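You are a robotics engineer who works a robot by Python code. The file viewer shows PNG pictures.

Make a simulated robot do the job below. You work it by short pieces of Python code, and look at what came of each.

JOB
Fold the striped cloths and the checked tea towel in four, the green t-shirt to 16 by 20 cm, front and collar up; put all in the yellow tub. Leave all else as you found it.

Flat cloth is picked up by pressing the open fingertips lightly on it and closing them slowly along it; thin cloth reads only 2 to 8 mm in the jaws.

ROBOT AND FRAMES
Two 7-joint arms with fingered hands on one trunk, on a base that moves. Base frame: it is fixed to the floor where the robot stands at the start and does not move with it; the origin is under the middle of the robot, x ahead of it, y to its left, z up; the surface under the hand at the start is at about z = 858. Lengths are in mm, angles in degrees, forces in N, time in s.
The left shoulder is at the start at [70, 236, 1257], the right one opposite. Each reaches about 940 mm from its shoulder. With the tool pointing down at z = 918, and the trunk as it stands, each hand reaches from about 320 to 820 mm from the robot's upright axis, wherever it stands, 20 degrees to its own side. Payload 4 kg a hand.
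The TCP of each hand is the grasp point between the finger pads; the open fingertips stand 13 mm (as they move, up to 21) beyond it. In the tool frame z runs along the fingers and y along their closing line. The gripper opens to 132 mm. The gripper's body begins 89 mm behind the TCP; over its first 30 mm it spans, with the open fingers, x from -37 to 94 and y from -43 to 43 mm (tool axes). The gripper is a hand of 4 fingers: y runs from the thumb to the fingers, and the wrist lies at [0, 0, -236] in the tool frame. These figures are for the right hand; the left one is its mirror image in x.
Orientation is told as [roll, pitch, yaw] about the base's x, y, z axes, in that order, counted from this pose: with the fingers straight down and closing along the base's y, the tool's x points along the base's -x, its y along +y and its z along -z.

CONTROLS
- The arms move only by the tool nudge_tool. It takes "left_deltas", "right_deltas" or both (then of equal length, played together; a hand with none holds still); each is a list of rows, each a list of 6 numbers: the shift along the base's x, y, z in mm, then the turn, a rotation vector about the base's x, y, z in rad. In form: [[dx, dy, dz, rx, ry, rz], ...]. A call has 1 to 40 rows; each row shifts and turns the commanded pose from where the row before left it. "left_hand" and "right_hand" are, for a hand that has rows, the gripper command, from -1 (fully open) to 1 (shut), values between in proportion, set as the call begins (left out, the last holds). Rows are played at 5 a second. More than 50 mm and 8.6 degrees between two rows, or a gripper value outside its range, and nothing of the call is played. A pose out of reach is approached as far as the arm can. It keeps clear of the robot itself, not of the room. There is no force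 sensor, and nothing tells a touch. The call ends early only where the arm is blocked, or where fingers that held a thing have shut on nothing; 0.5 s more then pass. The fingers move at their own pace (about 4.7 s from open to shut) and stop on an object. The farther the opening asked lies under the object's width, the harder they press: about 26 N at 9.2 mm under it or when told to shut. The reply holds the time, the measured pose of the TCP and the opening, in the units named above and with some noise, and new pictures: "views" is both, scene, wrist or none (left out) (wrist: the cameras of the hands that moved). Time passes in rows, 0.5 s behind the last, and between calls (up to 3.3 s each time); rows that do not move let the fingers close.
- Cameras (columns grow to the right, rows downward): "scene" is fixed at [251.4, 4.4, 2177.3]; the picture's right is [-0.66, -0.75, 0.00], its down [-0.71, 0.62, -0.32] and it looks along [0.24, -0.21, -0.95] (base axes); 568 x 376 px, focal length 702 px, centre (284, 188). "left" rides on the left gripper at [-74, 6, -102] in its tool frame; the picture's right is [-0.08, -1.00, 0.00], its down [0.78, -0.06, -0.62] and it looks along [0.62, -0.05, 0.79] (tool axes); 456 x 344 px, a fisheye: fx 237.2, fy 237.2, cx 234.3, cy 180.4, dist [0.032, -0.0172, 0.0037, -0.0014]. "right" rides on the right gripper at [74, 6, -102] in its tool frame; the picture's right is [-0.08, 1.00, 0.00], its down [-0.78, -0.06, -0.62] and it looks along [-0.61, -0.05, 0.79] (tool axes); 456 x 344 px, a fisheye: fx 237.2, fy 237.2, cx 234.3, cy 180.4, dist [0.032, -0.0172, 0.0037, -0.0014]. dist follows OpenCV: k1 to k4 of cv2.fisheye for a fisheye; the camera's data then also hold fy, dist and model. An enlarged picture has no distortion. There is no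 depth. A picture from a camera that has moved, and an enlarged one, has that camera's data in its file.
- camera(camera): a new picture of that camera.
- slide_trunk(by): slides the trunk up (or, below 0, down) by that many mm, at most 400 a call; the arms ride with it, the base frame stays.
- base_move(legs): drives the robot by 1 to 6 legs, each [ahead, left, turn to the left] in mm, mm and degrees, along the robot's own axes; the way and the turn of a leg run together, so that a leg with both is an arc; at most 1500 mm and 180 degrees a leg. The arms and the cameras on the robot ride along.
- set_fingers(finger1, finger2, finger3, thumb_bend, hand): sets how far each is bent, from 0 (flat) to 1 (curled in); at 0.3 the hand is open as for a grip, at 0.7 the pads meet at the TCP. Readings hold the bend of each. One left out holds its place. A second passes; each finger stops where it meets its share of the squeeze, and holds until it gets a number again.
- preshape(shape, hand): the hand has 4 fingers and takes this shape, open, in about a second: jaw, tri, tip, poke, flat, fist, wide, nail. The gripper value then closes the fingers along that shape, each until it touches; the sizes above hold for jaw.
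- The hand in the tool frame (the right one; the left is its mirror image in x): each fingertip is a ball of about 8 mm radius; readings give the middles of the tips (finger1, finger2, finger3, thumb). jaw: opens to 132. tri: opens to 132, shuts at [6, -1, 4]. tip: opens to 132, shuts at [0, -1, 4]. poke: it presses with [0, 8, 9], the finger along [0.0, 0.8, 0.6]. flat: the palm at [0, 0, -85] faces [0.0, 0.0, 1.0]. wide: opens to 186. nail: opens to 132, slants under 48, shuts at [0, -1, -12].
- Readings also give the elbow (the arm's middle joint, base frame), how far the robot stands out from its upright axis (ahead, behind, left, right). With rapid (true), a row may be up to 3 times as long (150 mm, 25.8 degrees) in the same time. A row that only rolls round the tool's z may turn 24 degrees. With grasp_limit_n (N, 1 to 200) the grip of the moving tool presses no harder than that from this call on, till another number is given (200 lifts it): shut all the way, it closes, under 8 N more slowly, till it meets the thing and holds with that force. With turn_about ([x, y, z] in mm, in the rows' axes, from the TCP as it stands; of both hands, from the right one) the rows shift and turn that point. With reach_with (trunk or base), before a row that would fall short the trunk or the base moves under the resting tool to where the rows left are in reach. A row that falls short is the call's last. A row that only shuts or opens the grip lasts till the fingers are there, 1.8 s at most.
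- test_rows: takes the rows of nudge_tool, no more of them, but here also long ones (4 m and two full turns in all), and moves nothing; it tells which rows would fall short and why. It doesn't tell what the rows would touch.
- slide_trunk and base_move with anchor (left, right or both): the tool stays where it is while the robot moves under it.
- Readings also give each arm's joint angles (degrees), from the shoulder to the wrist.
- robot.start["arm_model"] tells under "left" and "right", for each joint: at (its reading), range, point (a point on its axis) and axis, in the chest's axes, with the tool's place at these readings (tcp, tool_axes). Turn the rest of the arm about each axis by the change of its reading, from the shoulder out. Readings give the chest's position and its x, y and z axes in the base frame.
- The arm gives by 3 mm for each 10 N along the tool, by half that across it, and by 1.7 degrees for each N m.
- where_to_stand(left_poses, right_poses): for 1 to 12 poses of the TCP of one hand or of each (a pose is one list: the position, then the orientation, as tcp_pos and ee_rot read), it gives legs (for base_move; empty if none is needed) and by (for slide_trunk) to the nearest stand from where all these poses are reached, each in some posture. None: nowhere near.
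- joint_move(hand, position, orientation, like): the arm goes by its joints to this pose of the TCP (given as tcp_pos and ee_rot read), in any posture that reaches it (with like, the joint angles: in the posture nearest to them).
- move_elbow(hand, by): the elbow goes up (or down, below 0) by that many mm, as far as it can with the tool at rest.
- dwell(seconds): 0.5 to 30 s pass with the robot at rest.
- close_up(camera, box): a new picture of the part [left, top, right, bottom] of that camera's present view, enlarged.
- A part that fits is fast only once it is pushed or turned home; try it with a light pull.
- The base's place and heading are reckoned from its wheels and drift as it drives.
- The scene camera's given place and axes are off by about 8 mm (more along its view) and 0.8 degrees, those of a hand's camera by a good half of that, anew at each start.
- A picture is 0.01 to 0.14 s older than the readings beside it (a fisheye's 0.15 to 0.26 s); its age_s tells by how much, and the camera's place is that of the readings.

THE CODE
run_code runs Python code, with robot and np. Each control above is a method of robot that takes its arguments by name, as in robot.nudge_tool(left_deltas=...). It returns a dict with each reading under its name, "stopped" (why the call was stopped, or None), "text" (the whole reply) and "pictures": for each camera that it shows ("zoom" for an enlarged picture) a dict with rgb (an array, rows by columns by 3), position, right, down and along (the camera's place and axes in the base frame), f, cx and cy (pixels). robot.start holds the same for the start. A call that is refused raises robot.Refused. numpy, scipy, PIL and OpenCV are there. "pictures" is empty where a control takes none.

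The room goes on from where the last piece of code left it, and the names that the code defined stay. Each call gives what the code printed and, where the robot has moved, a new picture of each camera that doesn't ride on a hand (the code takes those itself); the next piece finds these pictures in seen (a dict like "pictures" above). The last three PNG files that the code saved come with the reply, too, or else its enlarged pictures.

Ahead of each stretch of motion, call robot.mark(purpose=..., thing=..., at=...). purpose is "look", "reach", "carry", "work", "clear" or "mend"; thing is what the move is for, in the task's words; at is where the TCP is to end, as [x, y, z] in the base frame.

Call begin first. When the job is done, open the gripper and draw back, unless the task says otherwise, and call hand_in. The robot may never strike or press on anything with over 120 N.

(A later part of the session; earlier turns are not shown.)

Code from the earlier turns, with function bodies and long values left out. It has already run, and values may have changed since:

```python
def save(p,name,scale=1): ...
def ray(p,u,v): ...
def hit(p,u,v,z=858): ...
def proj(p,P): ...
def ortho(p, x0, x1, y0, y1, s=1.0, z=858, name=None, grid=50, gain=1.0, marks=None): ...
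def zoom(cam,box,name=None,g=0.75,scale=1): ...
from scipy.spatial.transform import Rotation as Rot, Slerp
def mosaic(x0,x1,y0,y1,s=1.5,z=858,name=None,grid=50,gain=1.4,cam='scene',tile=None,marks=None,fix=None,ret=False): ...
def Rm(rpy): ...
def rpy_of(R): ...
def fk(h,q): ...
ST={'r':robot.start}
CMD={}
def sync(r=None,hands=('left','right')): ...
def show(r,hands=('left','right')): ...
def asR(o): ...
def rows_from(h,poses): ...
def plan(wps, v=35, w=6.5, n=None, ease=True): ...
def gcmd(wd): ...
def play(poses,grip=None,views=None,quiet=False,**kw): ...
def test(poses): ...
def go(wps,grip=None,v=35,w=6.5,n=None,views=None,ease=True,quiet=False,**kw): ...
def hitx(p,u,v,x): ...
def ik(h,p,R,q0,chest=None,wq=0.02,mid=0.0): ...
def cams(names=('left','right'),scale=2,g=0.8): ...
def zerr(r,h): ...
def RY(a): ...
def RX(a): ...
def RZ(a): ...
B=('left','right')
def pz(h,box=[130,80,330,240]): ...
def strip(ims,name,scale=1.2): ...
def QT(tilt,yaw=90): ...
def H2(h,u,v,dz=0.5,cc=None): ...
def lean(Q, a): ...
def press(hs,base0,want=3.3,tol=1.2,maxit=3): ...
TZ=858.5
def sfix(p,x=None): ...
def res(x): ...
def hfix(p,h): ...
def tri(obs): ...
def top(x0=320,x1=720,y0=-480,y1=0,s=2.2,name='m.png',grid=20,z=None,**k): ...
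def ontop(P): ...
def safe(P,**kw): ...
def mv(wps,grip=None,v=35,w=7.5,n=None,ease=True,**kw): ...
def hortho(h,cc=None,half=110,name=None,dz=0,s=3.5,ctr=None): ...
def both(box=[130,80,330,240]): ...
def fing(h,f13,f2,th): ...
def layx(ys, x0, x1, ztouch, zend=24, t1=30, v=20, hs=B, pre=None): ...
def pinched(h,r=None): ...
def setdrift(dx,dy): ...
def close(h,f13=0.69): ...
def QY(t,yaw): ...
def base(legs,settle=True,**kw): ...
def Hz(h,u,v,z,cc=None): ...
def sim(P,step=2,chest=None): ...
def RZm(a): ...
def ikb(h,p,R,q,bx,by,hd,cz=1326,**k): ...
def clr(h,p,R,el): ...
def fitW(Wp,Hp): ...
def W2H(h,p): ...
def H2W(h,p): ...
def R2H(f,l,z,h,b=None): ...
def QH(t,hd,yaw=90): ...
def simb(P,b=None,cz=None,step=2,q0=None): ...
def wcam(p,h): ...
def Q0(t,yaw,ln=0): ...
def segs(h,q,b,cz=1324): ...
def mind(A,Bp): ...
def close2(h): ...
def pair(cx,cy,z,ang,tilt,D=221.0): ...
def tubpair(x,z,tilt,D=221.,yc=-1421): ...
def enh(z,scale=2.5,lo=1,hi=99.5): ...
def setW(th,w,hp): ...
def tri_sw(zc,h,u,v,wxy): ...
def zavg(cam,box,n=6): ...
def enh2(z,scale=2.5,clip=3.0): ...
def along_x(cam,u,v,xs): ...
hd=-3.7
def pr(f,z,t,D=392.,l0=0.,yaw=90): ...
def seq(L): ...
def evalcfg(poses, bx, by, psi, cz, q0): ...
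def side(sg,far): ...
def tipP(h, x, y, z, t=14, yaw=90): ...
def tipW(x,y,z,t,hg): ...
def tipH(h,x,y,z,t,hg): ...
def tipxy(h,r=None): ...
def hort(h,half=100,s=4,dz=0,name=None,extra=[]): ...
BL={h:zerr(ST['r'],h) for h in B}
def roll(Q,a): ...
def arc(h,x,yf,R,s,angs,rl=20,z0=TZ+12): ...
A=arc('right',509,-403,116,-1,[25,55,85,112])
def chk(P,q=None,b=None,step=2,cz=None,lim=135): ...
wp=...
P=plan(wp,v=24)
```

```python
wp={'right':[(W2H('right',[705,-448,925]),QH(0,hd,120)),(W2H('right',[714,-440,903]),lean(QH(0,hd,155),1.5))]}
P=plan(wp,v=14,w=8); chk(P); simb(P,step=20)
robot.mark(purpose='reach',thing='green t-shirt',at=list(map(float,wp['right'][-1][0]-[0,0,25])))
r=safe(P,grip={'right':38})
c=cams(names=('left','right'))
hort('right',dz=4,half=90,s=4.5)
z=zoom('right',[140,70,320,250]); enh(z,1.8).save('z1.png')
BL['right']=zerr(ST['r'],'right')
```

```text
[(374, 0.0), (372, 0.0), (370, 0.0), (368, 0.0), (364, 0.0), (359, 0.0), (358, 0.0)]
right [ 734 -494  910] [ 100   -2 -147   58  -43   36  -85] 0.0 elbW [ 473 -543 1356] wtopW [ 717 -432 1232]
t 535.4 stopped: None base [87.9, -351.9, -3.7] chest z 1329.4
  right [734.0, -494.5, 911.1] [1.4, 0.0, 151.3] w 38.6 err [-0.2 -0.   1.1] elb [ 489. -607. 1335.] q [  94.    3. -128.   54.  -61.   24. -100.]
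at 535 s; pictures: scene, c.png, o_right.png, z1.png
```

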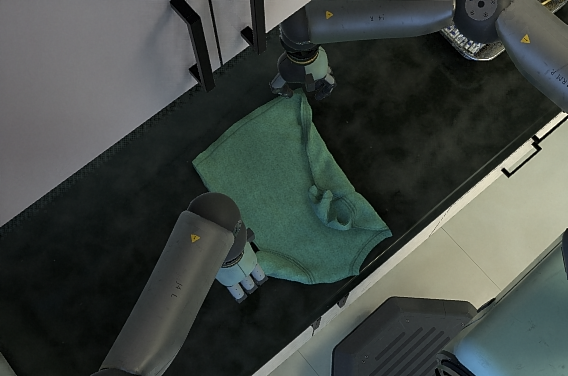

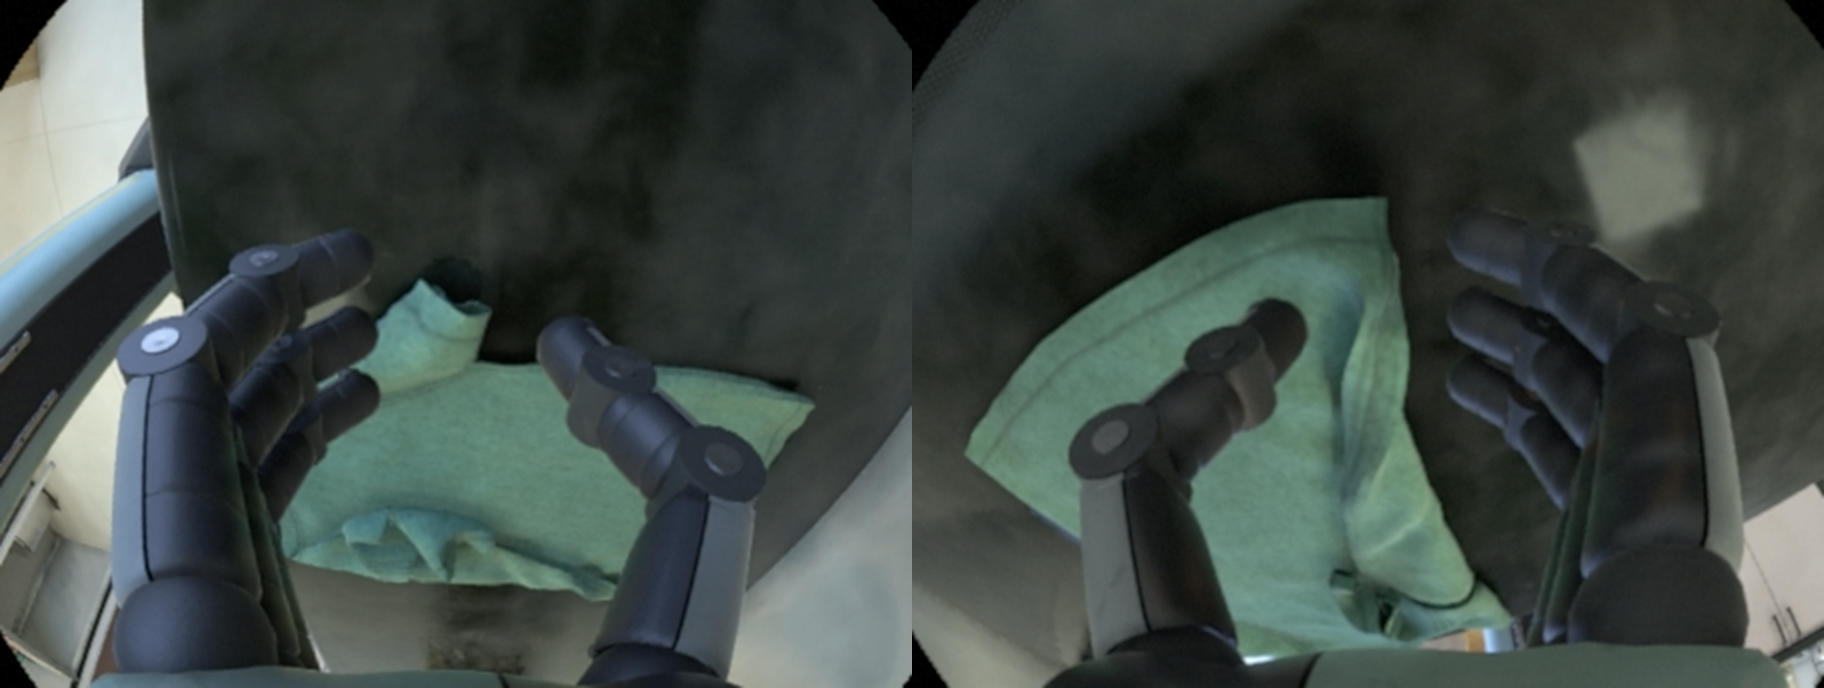

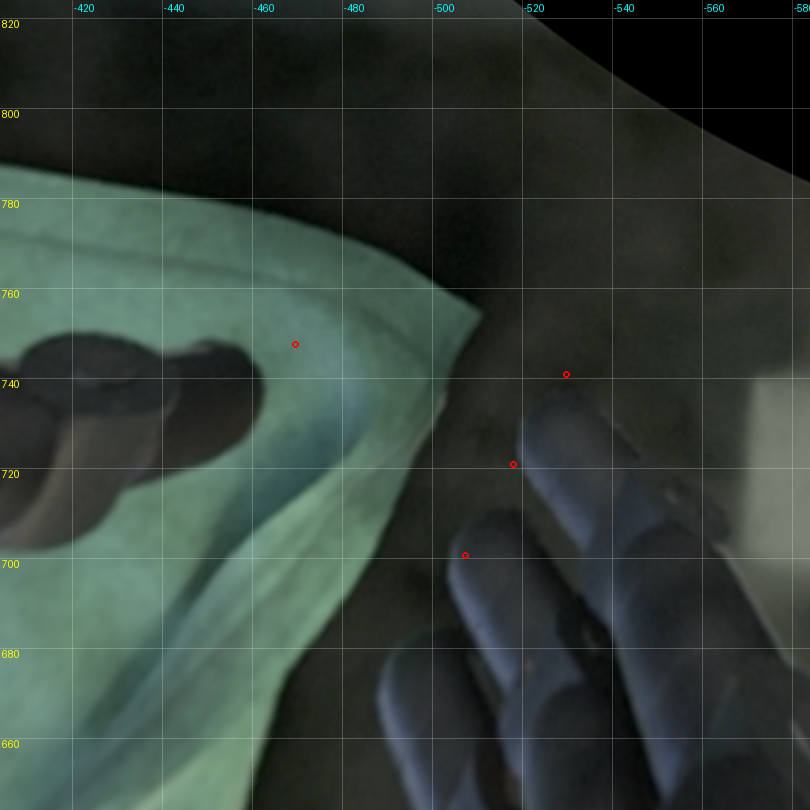

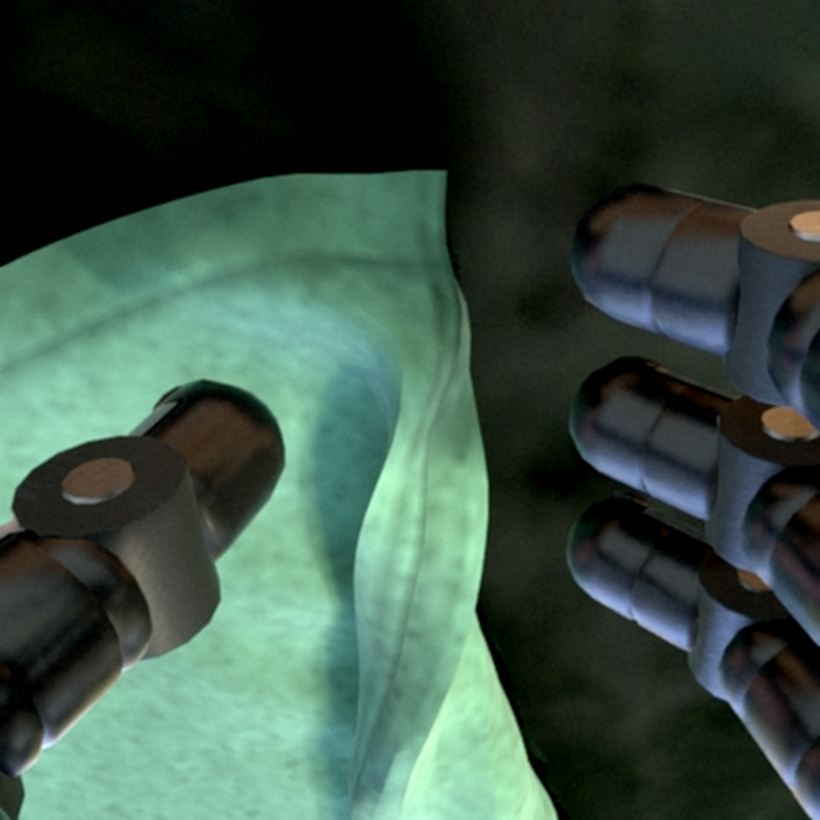

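```python
p=CMD['right'][0]+[1,3,0]; p[2]=877.5
robot.mark(purpose='reach',thing='green t-shirt',at=list(map(float,p)))
r=mv({'right':[(p+[0,0,12],None),(p,None)]},v=10)
print(zerr(r,'right')-BL['right'])
fing('right',.64,.64,.64)
close2('right')
print(pinched('right'))
c=cams()
z=zoom('right',[150,90,300,240]); enh(z,1.8).save('z1.png')
```

```text
t 536.6 stopped: None base [87.9, -351.9, -3.7] chest z 1329.0
  right [734.6, -491.2, 879.8] [1.3, 0.0, 151.1] w 38.6 err [-0.6  0.3  2.3] elb [ 489. -597. 1307.] q [  89.    2. -127.   48.  -61.   23. -102.]
1.199999999999818
right 537.5 None [[22.8, 17.5, 4.6], [0.3, 17.7, 4.2], [-22.8, 18.1, 5.3], [0.2, -20.5, 3.2]] [0.64, 0.64, 0.64, 0.63] zerr 1.9
right 538.4 None [[23.7, 11.1, 4.4], [0.2, 9.7, 4.3], [-22.9, 11.2, 5.2], [0.4, -8.5, 3.0]] [0.68, 0.69, 0.68, 0.7] zerr 1.3
18.247465577443897
at 538 s; pictures: scene, c.png, z1.png
```

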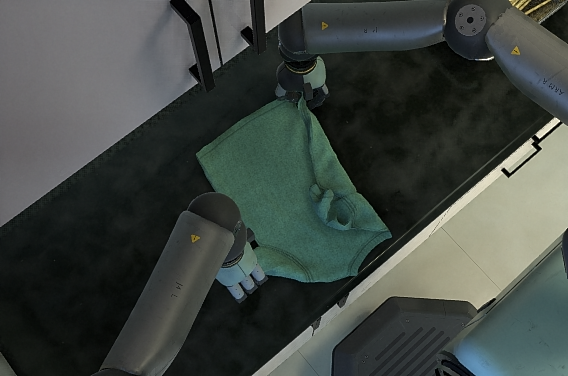

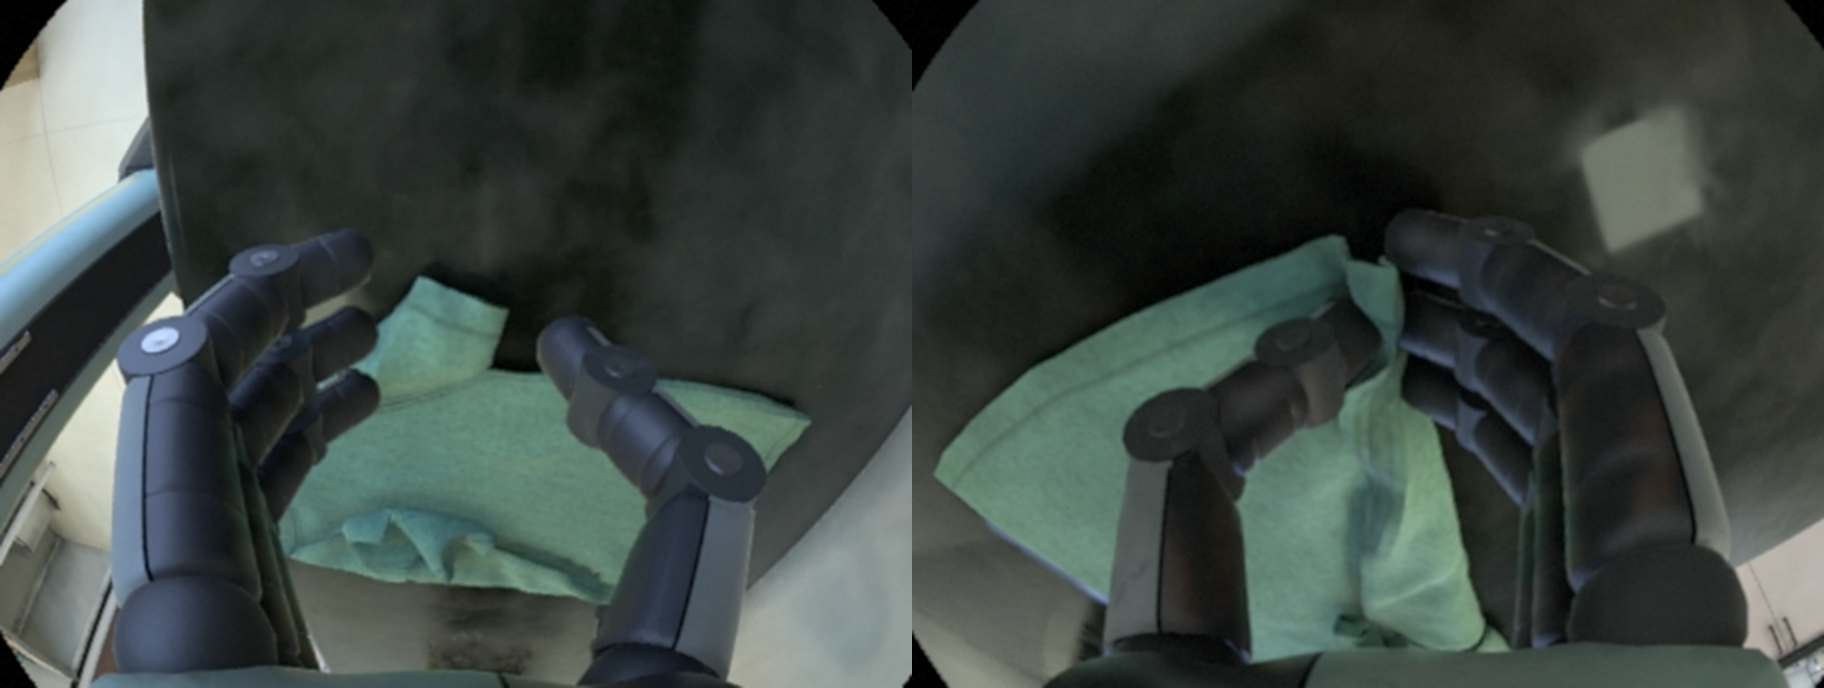

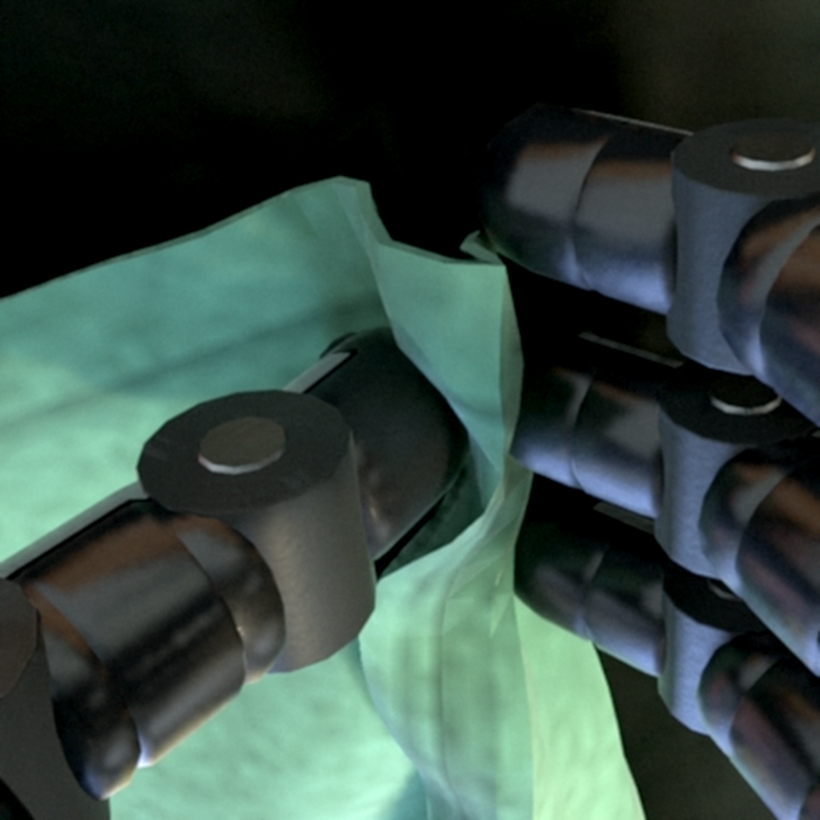

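```python
top(340,820,-560,-100,2.0,'m.png',20)
print(H2W('right',CMD['right'][0]))
def Qr(yaw,rl): return roll(QH(0,hd,yaw),rl)
wp={'right':[(W2H('right',[722,-428,897]),Qr(162,-6)),(W2H('right',[730,-398,912]),Qr(172,-16)),(W2H('right',[735,-370,896]),Qr(180,-26))]}
P=plan(wp,v=10,w=4); chk(P); simb(P,step=4); test(P)
```

```text
[ 714.8 -436.9  870.5]
[(349, 0.0), (327, 0.0), (281, 0.7), (250, 16.8), (226, 36.8), (216, 51.3)]
right [ 743 -483  905] [  91   -7 -135   40  -64   30 -109] 0.0 elbW [ 470 -509 1305] wtopW [ 722 -391 1225]
right [ 753 -451  919] [  86  -21 -147   23  -72   37 -122] 16.8 elbW [ 442 -429 1274] wtopW [ 731 -300 1227]
right [ 760 -426  903] [  87  -23 -147   30  -72   30 -123] 51.3 elbW [ 439 -420 1280] wtopW [ 735 -225 1192]
right hand would fall short: row 7, 8, 9, 10, 11, 12 (row 7: joint 3 at its end (1 is at the shoulder); short by 7.0 mm and 3.0 degrees; the last pose is in reach with the trunk moved by -50.0 mm; with reach_with the robot looks for a place from which the rows are in reach)
at 538 s; pictures: scene, m.png
```

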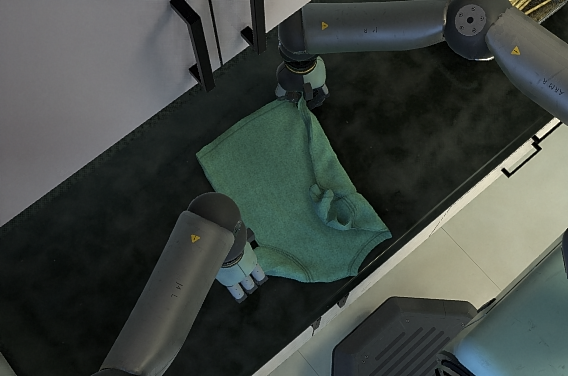

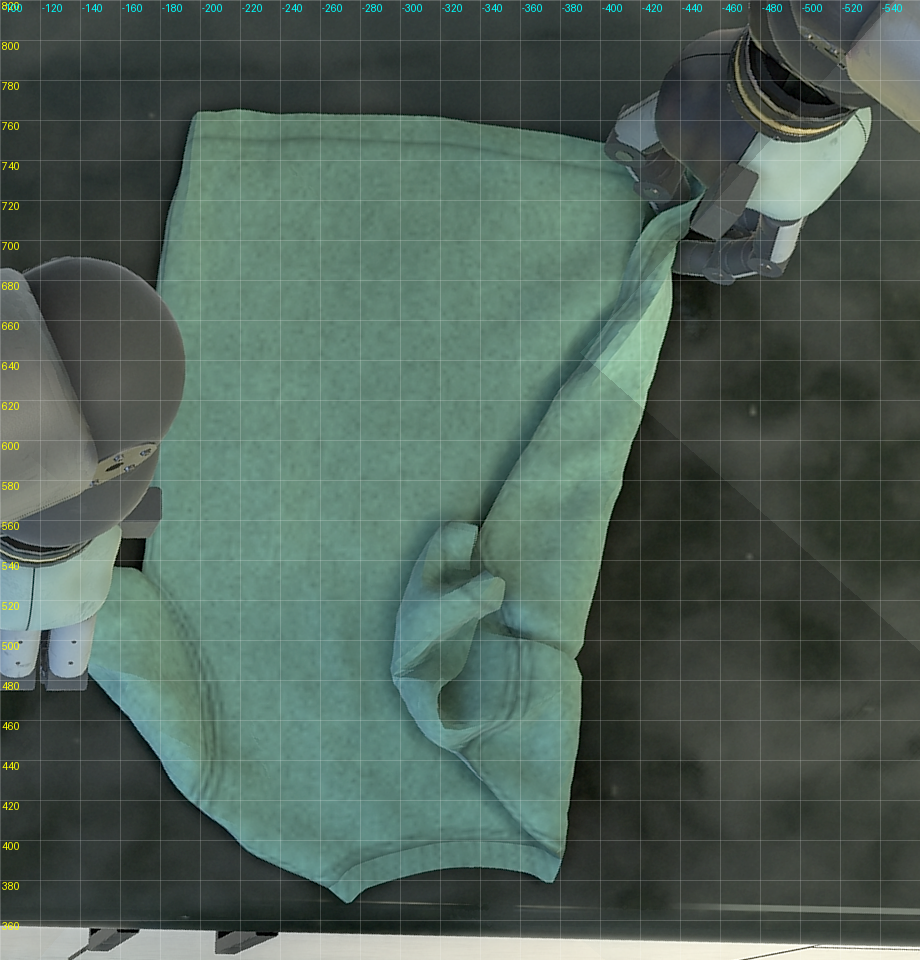

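```python
def Qr(yaw,rl,t=0): return roll(RZm(hd)@RY(-t)@Rm([0,0,yaw]),rl)
wp={'right':[(W2H('right',[722,-428,897]),Qr(162,-4,6)),(W2H('right',[729,-398,910]),Qr(171,-11,13)),(W2H('right',[733,-369,892]),Qr(178,-17,17))]}
P=plan(wp,v=10,w=4); chk(P); simb(P,step=4)
robot.mark(purpose='work',thing='green t-shirt',at=list(map(float,wp['right'][-1][0])))
r=safe(P)
c=cams()
top(340,820,-560,-100,2.0,'m.png',20)
hort('right',dz=6,half=120,s=3.5)
```

```text
[(352, 0.0), (336, 0.0), (301, 0.0), (266, 0.0), (235, 0.0), (215, 0.0)]
right [ 743 -482  905] [  93    2 -128   56  -60   15 -103] 0.0 elbW [ 476 -558 1324] wtopW [ 686 -402 1224]
right [ 753 -450  917] [  95   -7 -132   56  -61   10 -106] 0.0 elbW [ 470 -508 1333] wtopW [ 653 -329 1224]
right [ 758 -425  899] [  91  -16 -138   47  -62   10 -110] 0.0 elbW [ 456 -455 1307] wtopW [ 636 -276 1193]
t 541.2 stopped: None base [87.9, -351.9, -3.7] chest z 1328.5
  right [757.0, -424.7, 899.4] [17.0, 16.7, 179.3] w 14.9 err [-0.6  0.1  0.4] elb [ 480. -510. 1306.] q [  89.  -13. -128.   48.  -68.    2. -115.]
at 541 s; pictures: scene, c.png, m.png, o_right.png
```

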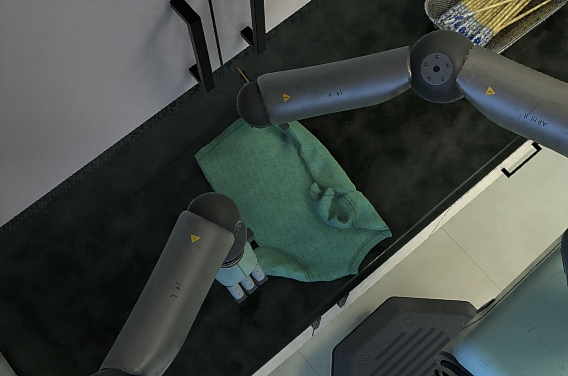

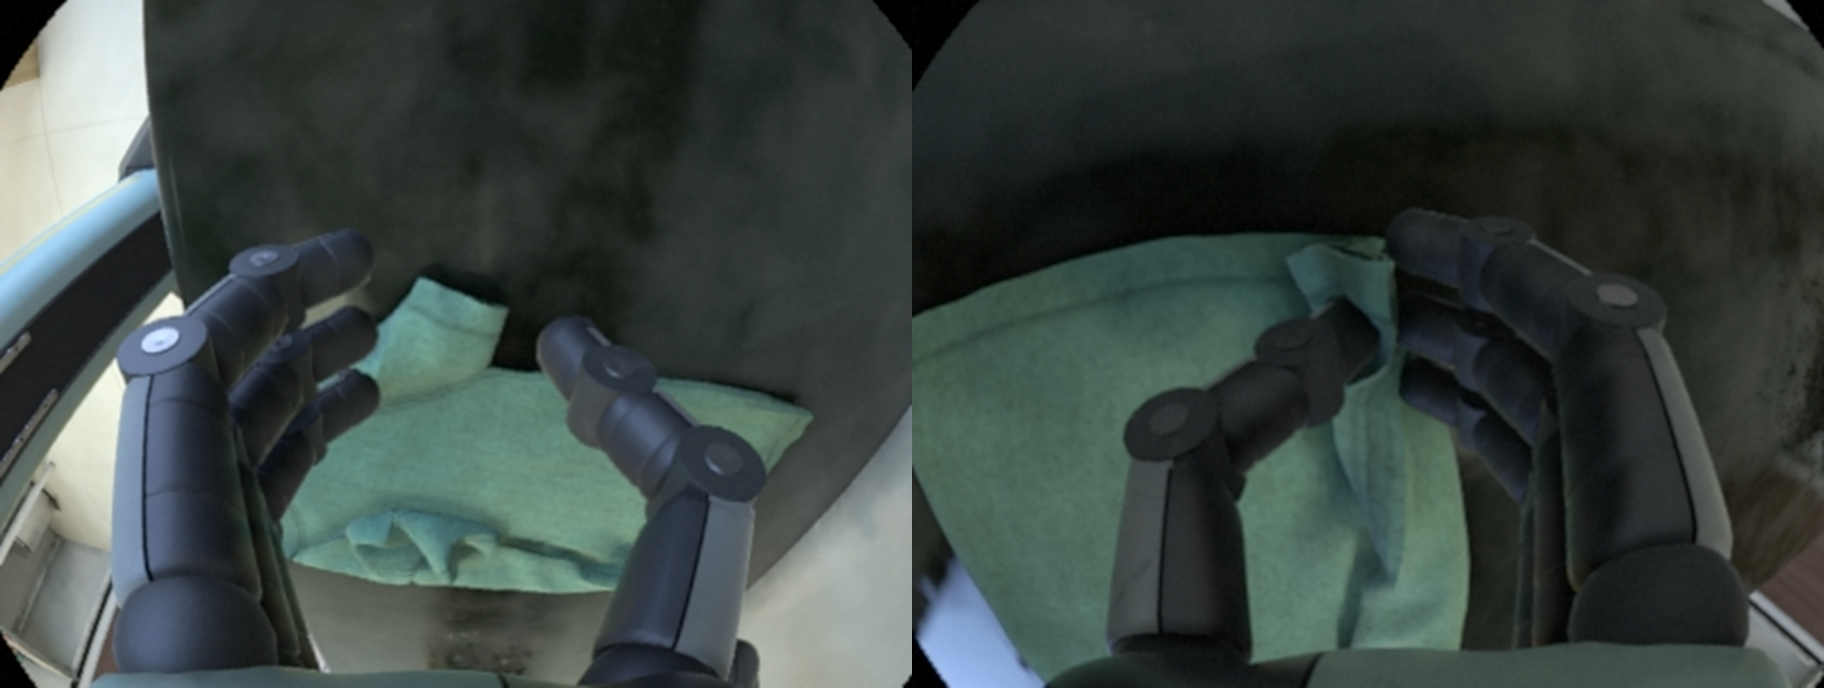

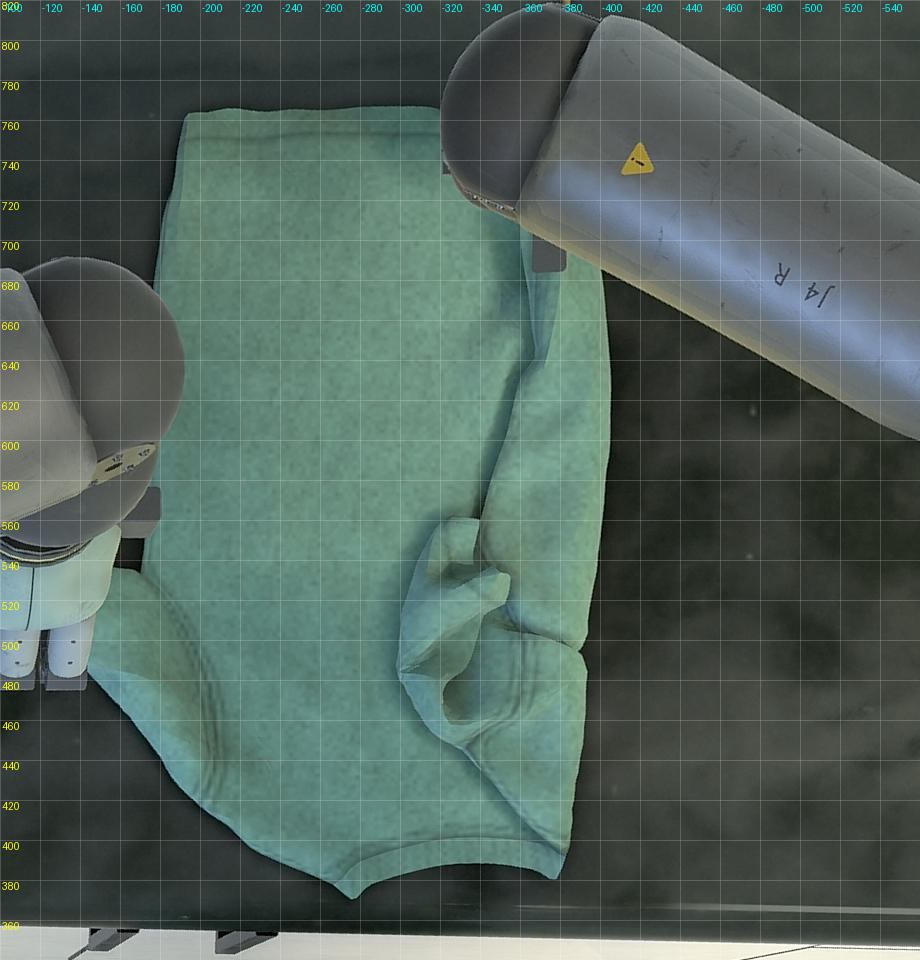

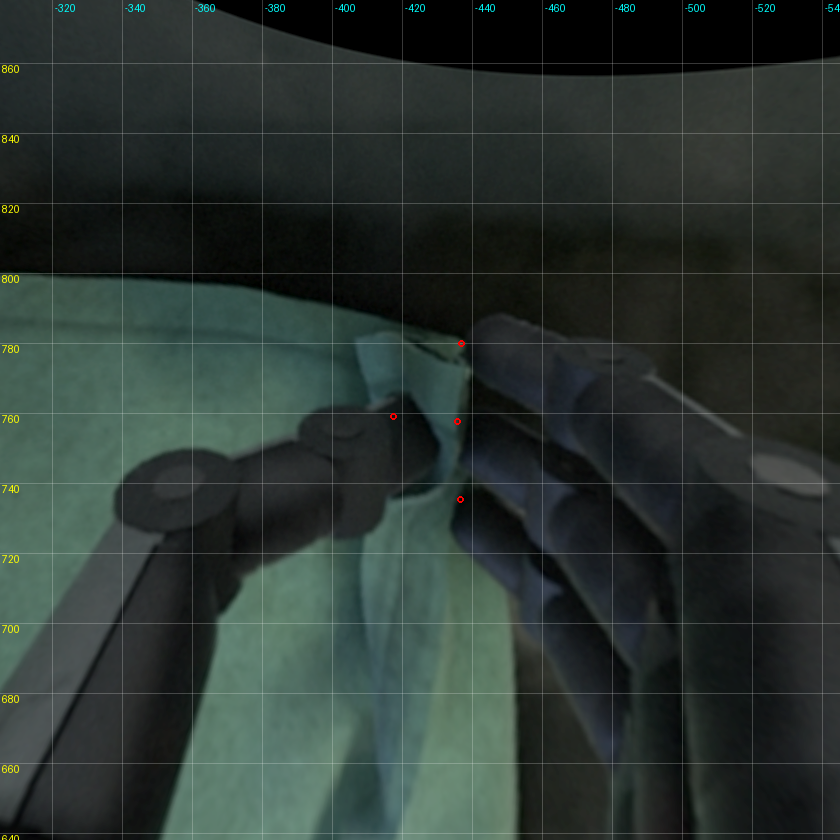

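```python
wp={'right':[(W2H('right',[735,-364,880]),Qr(180,-17,12))]}
P=plan(wp,v=8,w=4); chk(P)
robot.mark(purpose='work',thing='green t-shirt',at=list(map(float,wp['right'][-1][0])))
r=safe(P)
robot.mark(purpose='clear',thing='green t-shirt',at=list(map(float,W2H('right',[640,-430,950]))))
r=fing('right',.68,.68,.5)
c=cams(names=('right',))
z=zoom('right',[130,90,300,260]); enh(z,1.8).save('z1.png')
```

```text
[(220, 0.0), (212, 0.3)]
t 542.6 stopped: None base [87.9, -351.9, -3.7] chest z 1329.4
  right [761.0, -418.8, 886.5] [17.3, 11.4, -180.0] w 14.9 err [ 1.1  1.2 -0.5] elb [ 458. -460. 1266.] q [  82.  -22. -134.   24.  -70.   13. -128.]
right 543.8 None [[23.7, 11.1, 4.4], [-0.2, 10.0, 5.7], [-22.9, 11.2, 5.2], [-0.1, -38.8, 3.3]] [0.68, 0.68, 0.68, 0.51] zerr 1.8
at 544 s; pictures: scene, c.png, z1.png
```

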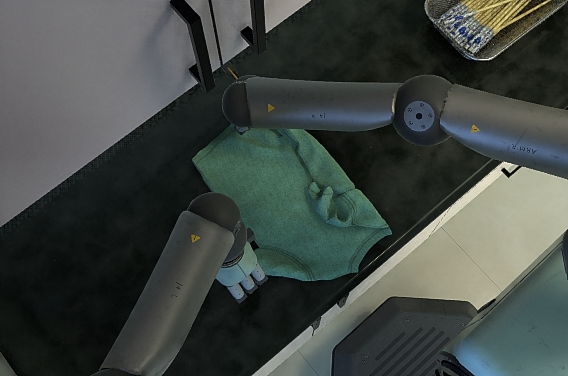

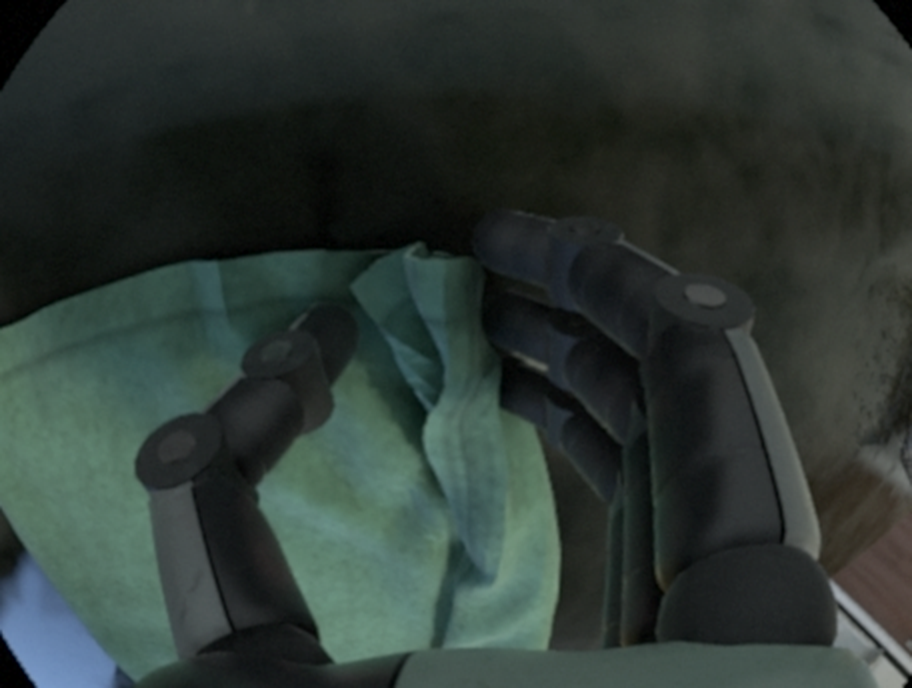

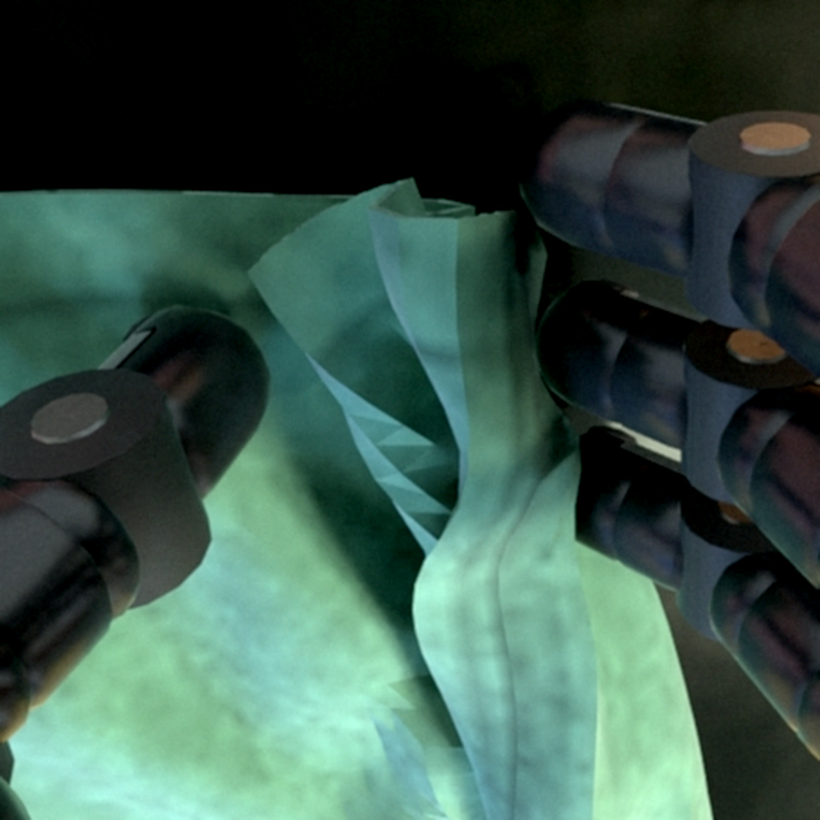

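```python
wp={'right':[(W2H('right',[733,-368,908]),Qr(180,-12,12)),(W2H('right',[680,-430,955]),Qr(150,-2,6)),(W2H('right',[590,-500,960]),Qr(110,0,0))]}
P=plan(wp,v=26,w=8); chk(P)
robot.mark(purpose='clear',thing='green t-shirt',at=list(map(float,wp['right'][-1][0])))
r=safe(P,grip={'right':34})
c=cams()
top(340,820,-560,-100,2.2,'m.png',20)
```

```text
[(252, 0.0), (294, 0.0), (344, 0.0), (367, 0.0), (392, 0.0), (407, 0.0)]
t 546.9 stopped: None base [87.9, -351.9, -3.7] chest z 1328.6
  right [605.9, -547.8, 968.1] [-0.1, -0.1, 106.2] w 33.4 err [-0.8 -1.2  1.1] elb [ 440. -764. 1374.] q [ 101.   31. -114.   99.  -70.    6.  -42.]
at 547 s; pictures: scene, c.png, m.png
```

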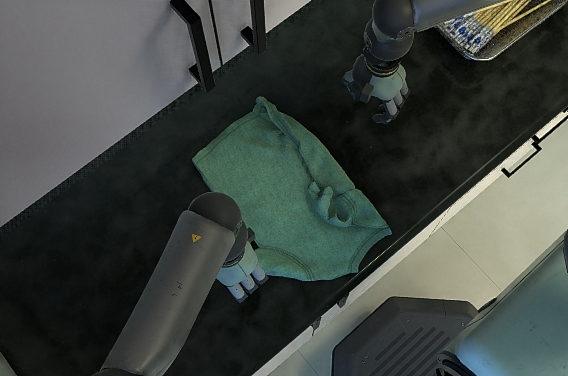

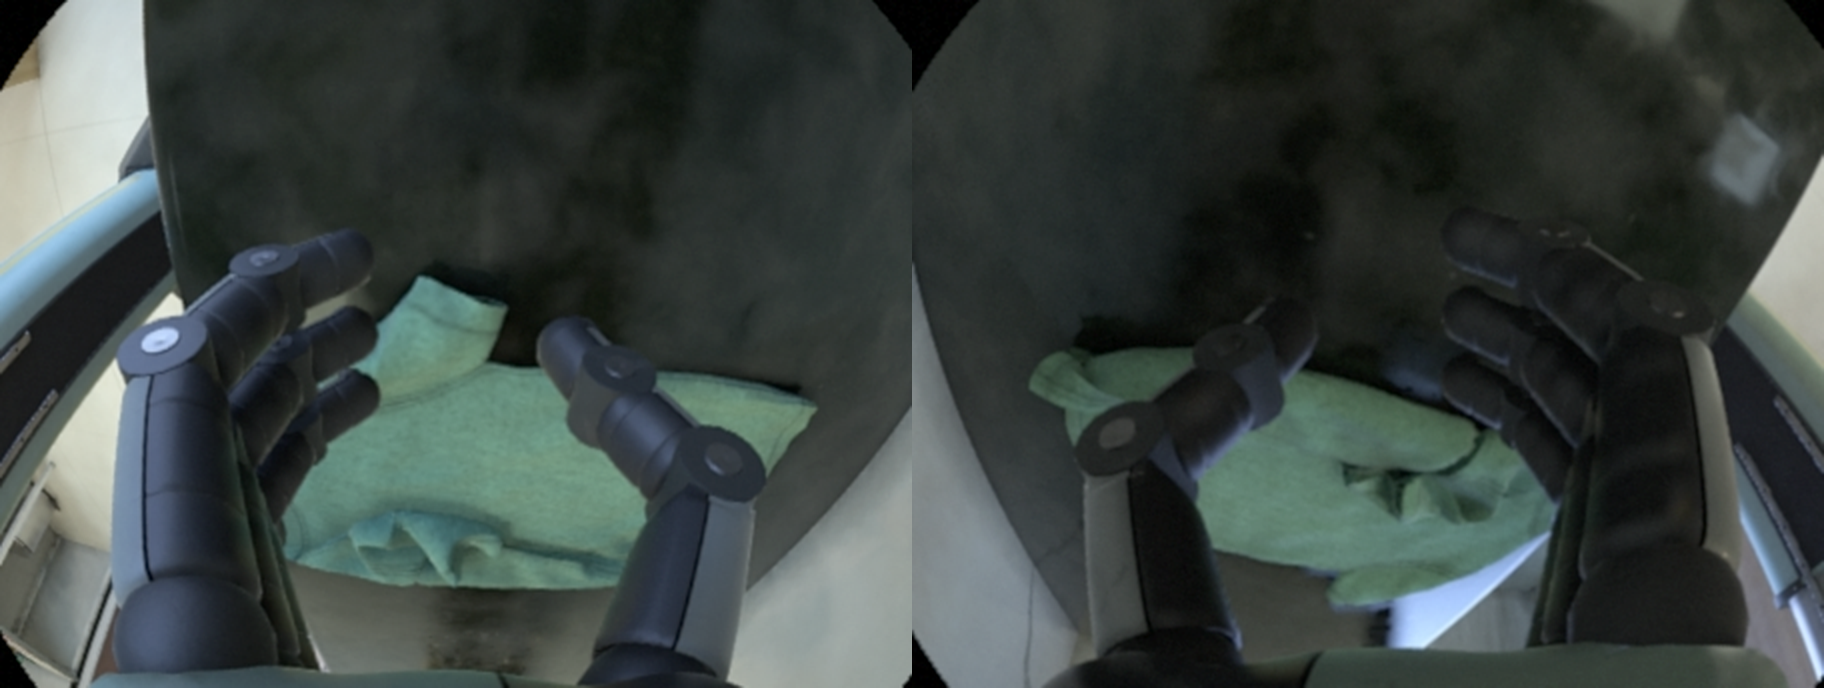

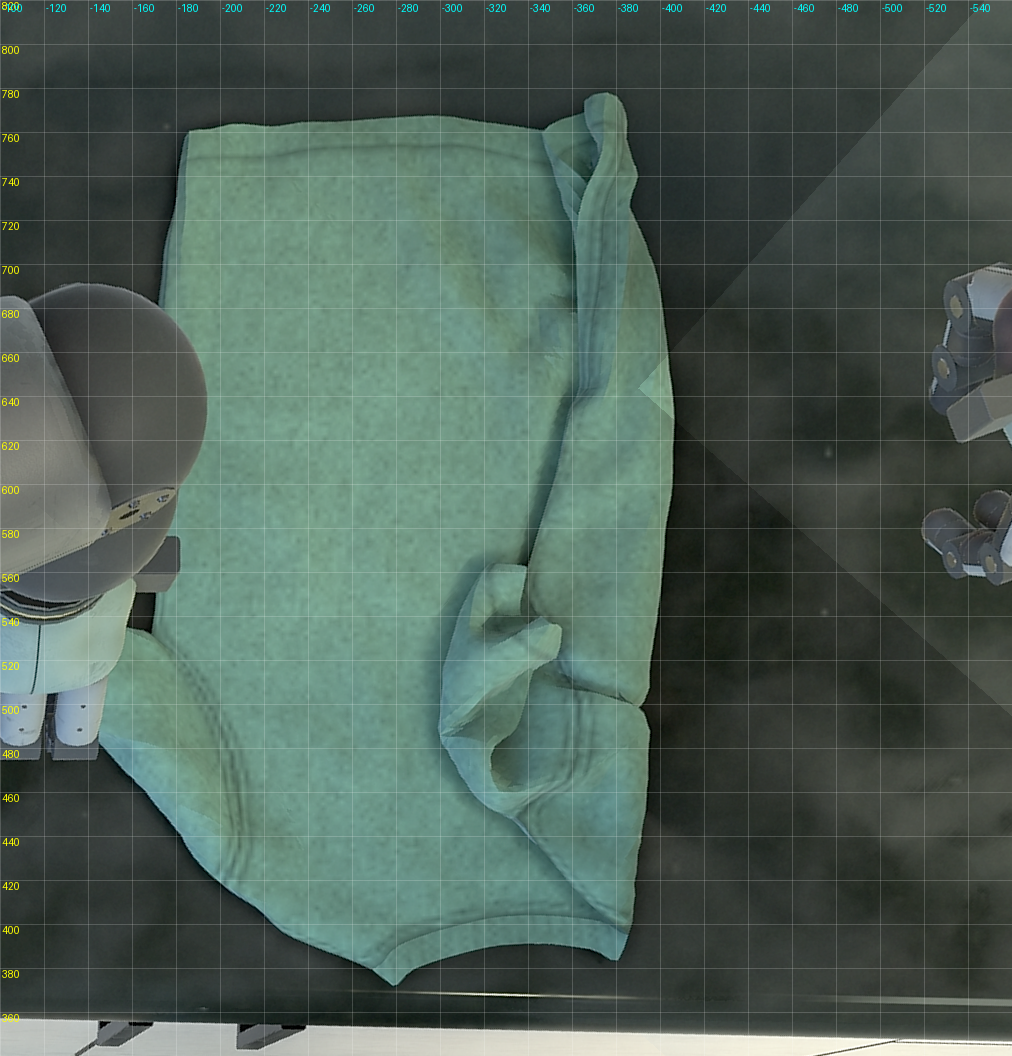

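```python
z=zavg('scene',[215,80,315,150],3); enh(z,1.7).save('z1.png')
z=zavg('scene',[285,170,385,240],3); enh(z,1.7).save('z2.png')
z3=zavg('left',[130,115,290,305],3); enh(z3,2.2).save('z3.png')
```

```text
at 547 s; pictures: z1.png, z2.png, z3.png
```

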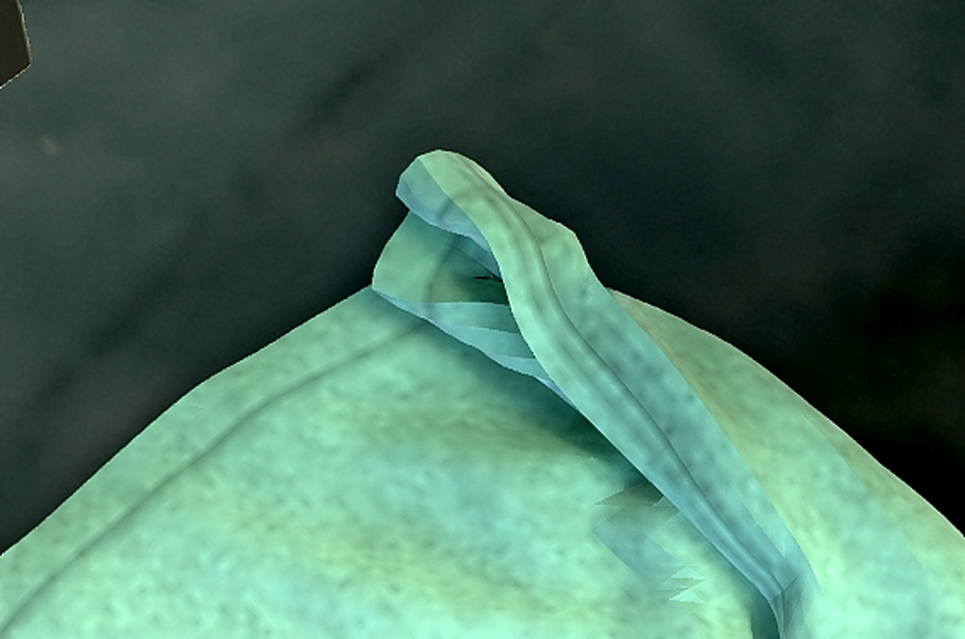

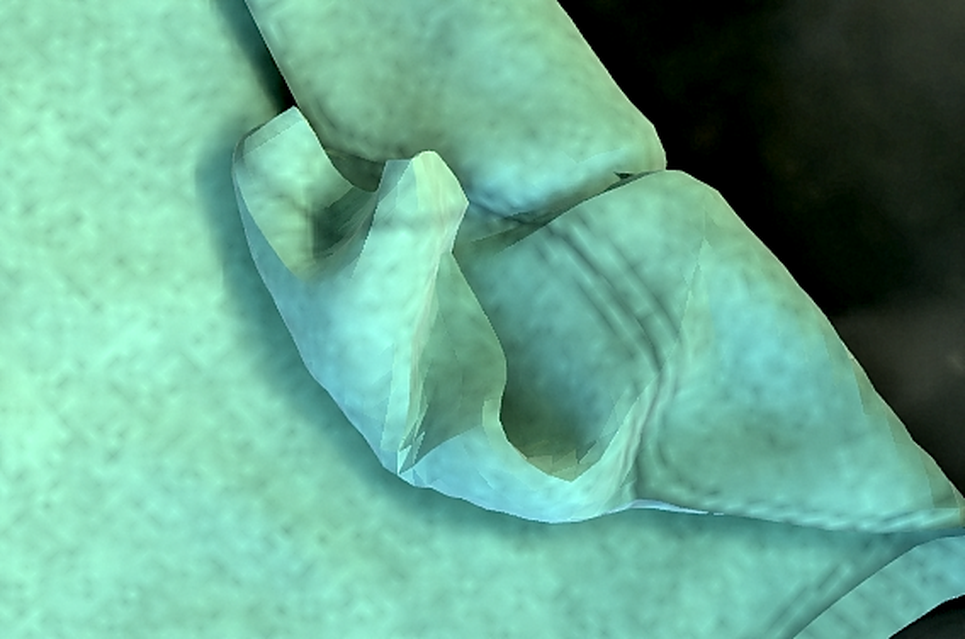

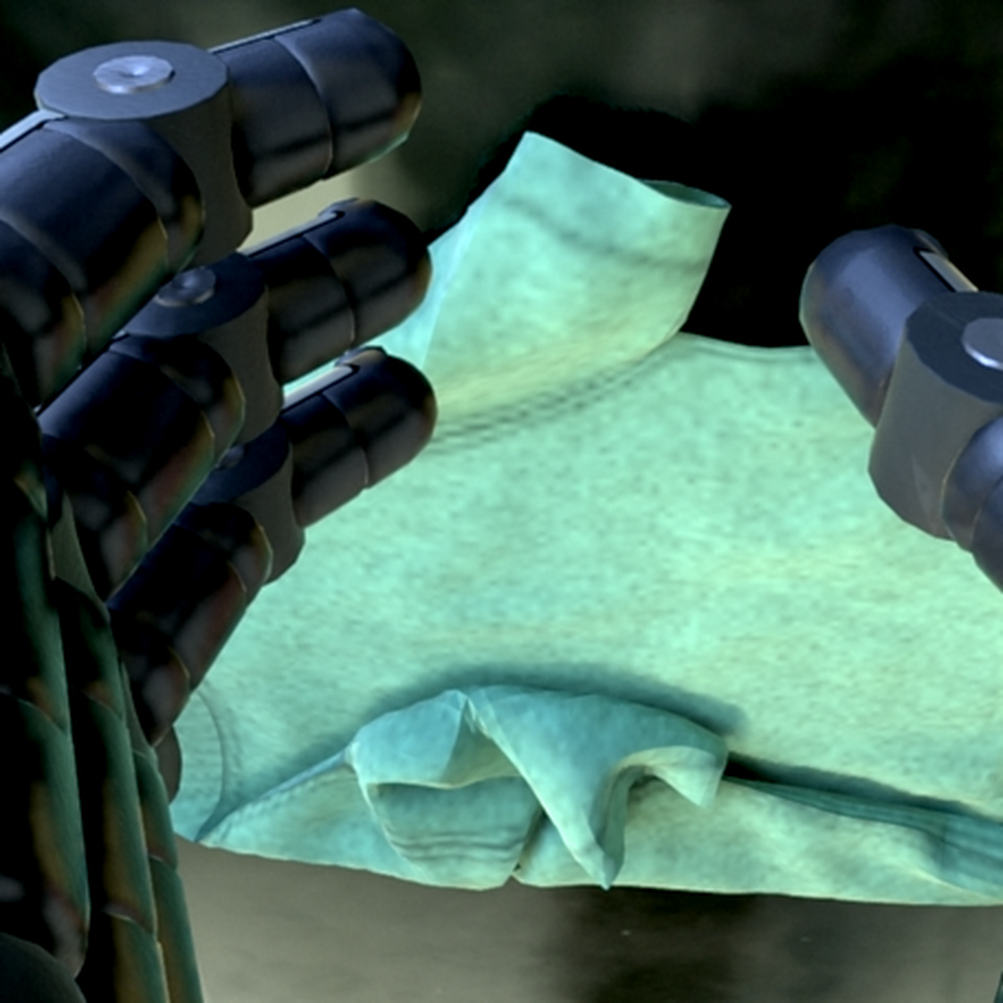

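```python
def ball(h,x,y,hb,t,hg,o=16):
    # TCP pose that puts the middle fingertip's centre at world x,y, hb over the counter
    Q=QH(t,hg,90); p=np.array([x,y,TZ+hb])-Q@np.array([0,o/2+8,5.]); return (W2H(h,p),RZm(hd)@Q)
wp={'left':[(W2H('left',[600,-220,965]),QH(8,hd-35)),ball('left',715,-385,75,18,-80),ball('left',735,-404,28,20,-90)],
    'right':[(W2H('right',[580,-520,960]),QH(0,hd,103)),(W2H('right',[565,-545,960]),QH(0,hd,95)),(W2H('right',[560,-555,960]),QH(0,hd,90))]}
P=plan(wp,v=28); q=chk(P)
wp2={'left':[ball('left',735,-376,25,20,-90),ball('left',737,-348,17,20,-90),ball('left',737,-337,13.5,20,-90)]}
robot.mark(purpose='work',thing='green t-shirt',at=list(map(float,wp2['left'][-1][0])))
r=safe(P,grip={'left':16})
c=cams(names=('left',))
z=zoom('left',[130,90,330,290]); enh(z,1.8).save('z1.png')
print(tipxy('left'))
```

```text
[(383, 0.0), (344, 0.0), (308, 0.0), (271, 0.0), (236, 0.0), (214, 0.0), (210, 0.0), (226, 0.0), (231, 0.0)]
t 551.4 stopped: None base [87.9, -351.9, -3.7] chest z 1329.2
  left [753.5, -474.1, 897.3] [-20.4, 0.1, -3.7] w 15.5 err [-1.1 -0.9  0.6] elb [ 502. -224. 1289.] q [  86.  -10. -130.   36.  -40.   38. -114.]
  right [571.8, -600.5, 967.6] [0.0, 0.0, 86.5] w 33.4 err [-1.5 -0.9  0.6] elb [ 405. -815. 1367.] q [ 100.   41. -113.  108.  -73.    2.  -25.]
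[[ 777.5 -462.5  886.5]
 [ 753.8 -460.6  887.1]
 [ 731.3 -459.8  887.3]
 [ 752.4 -490.6  900. ]]
at 552 s; pictures: scene, c.png, z1.png
```

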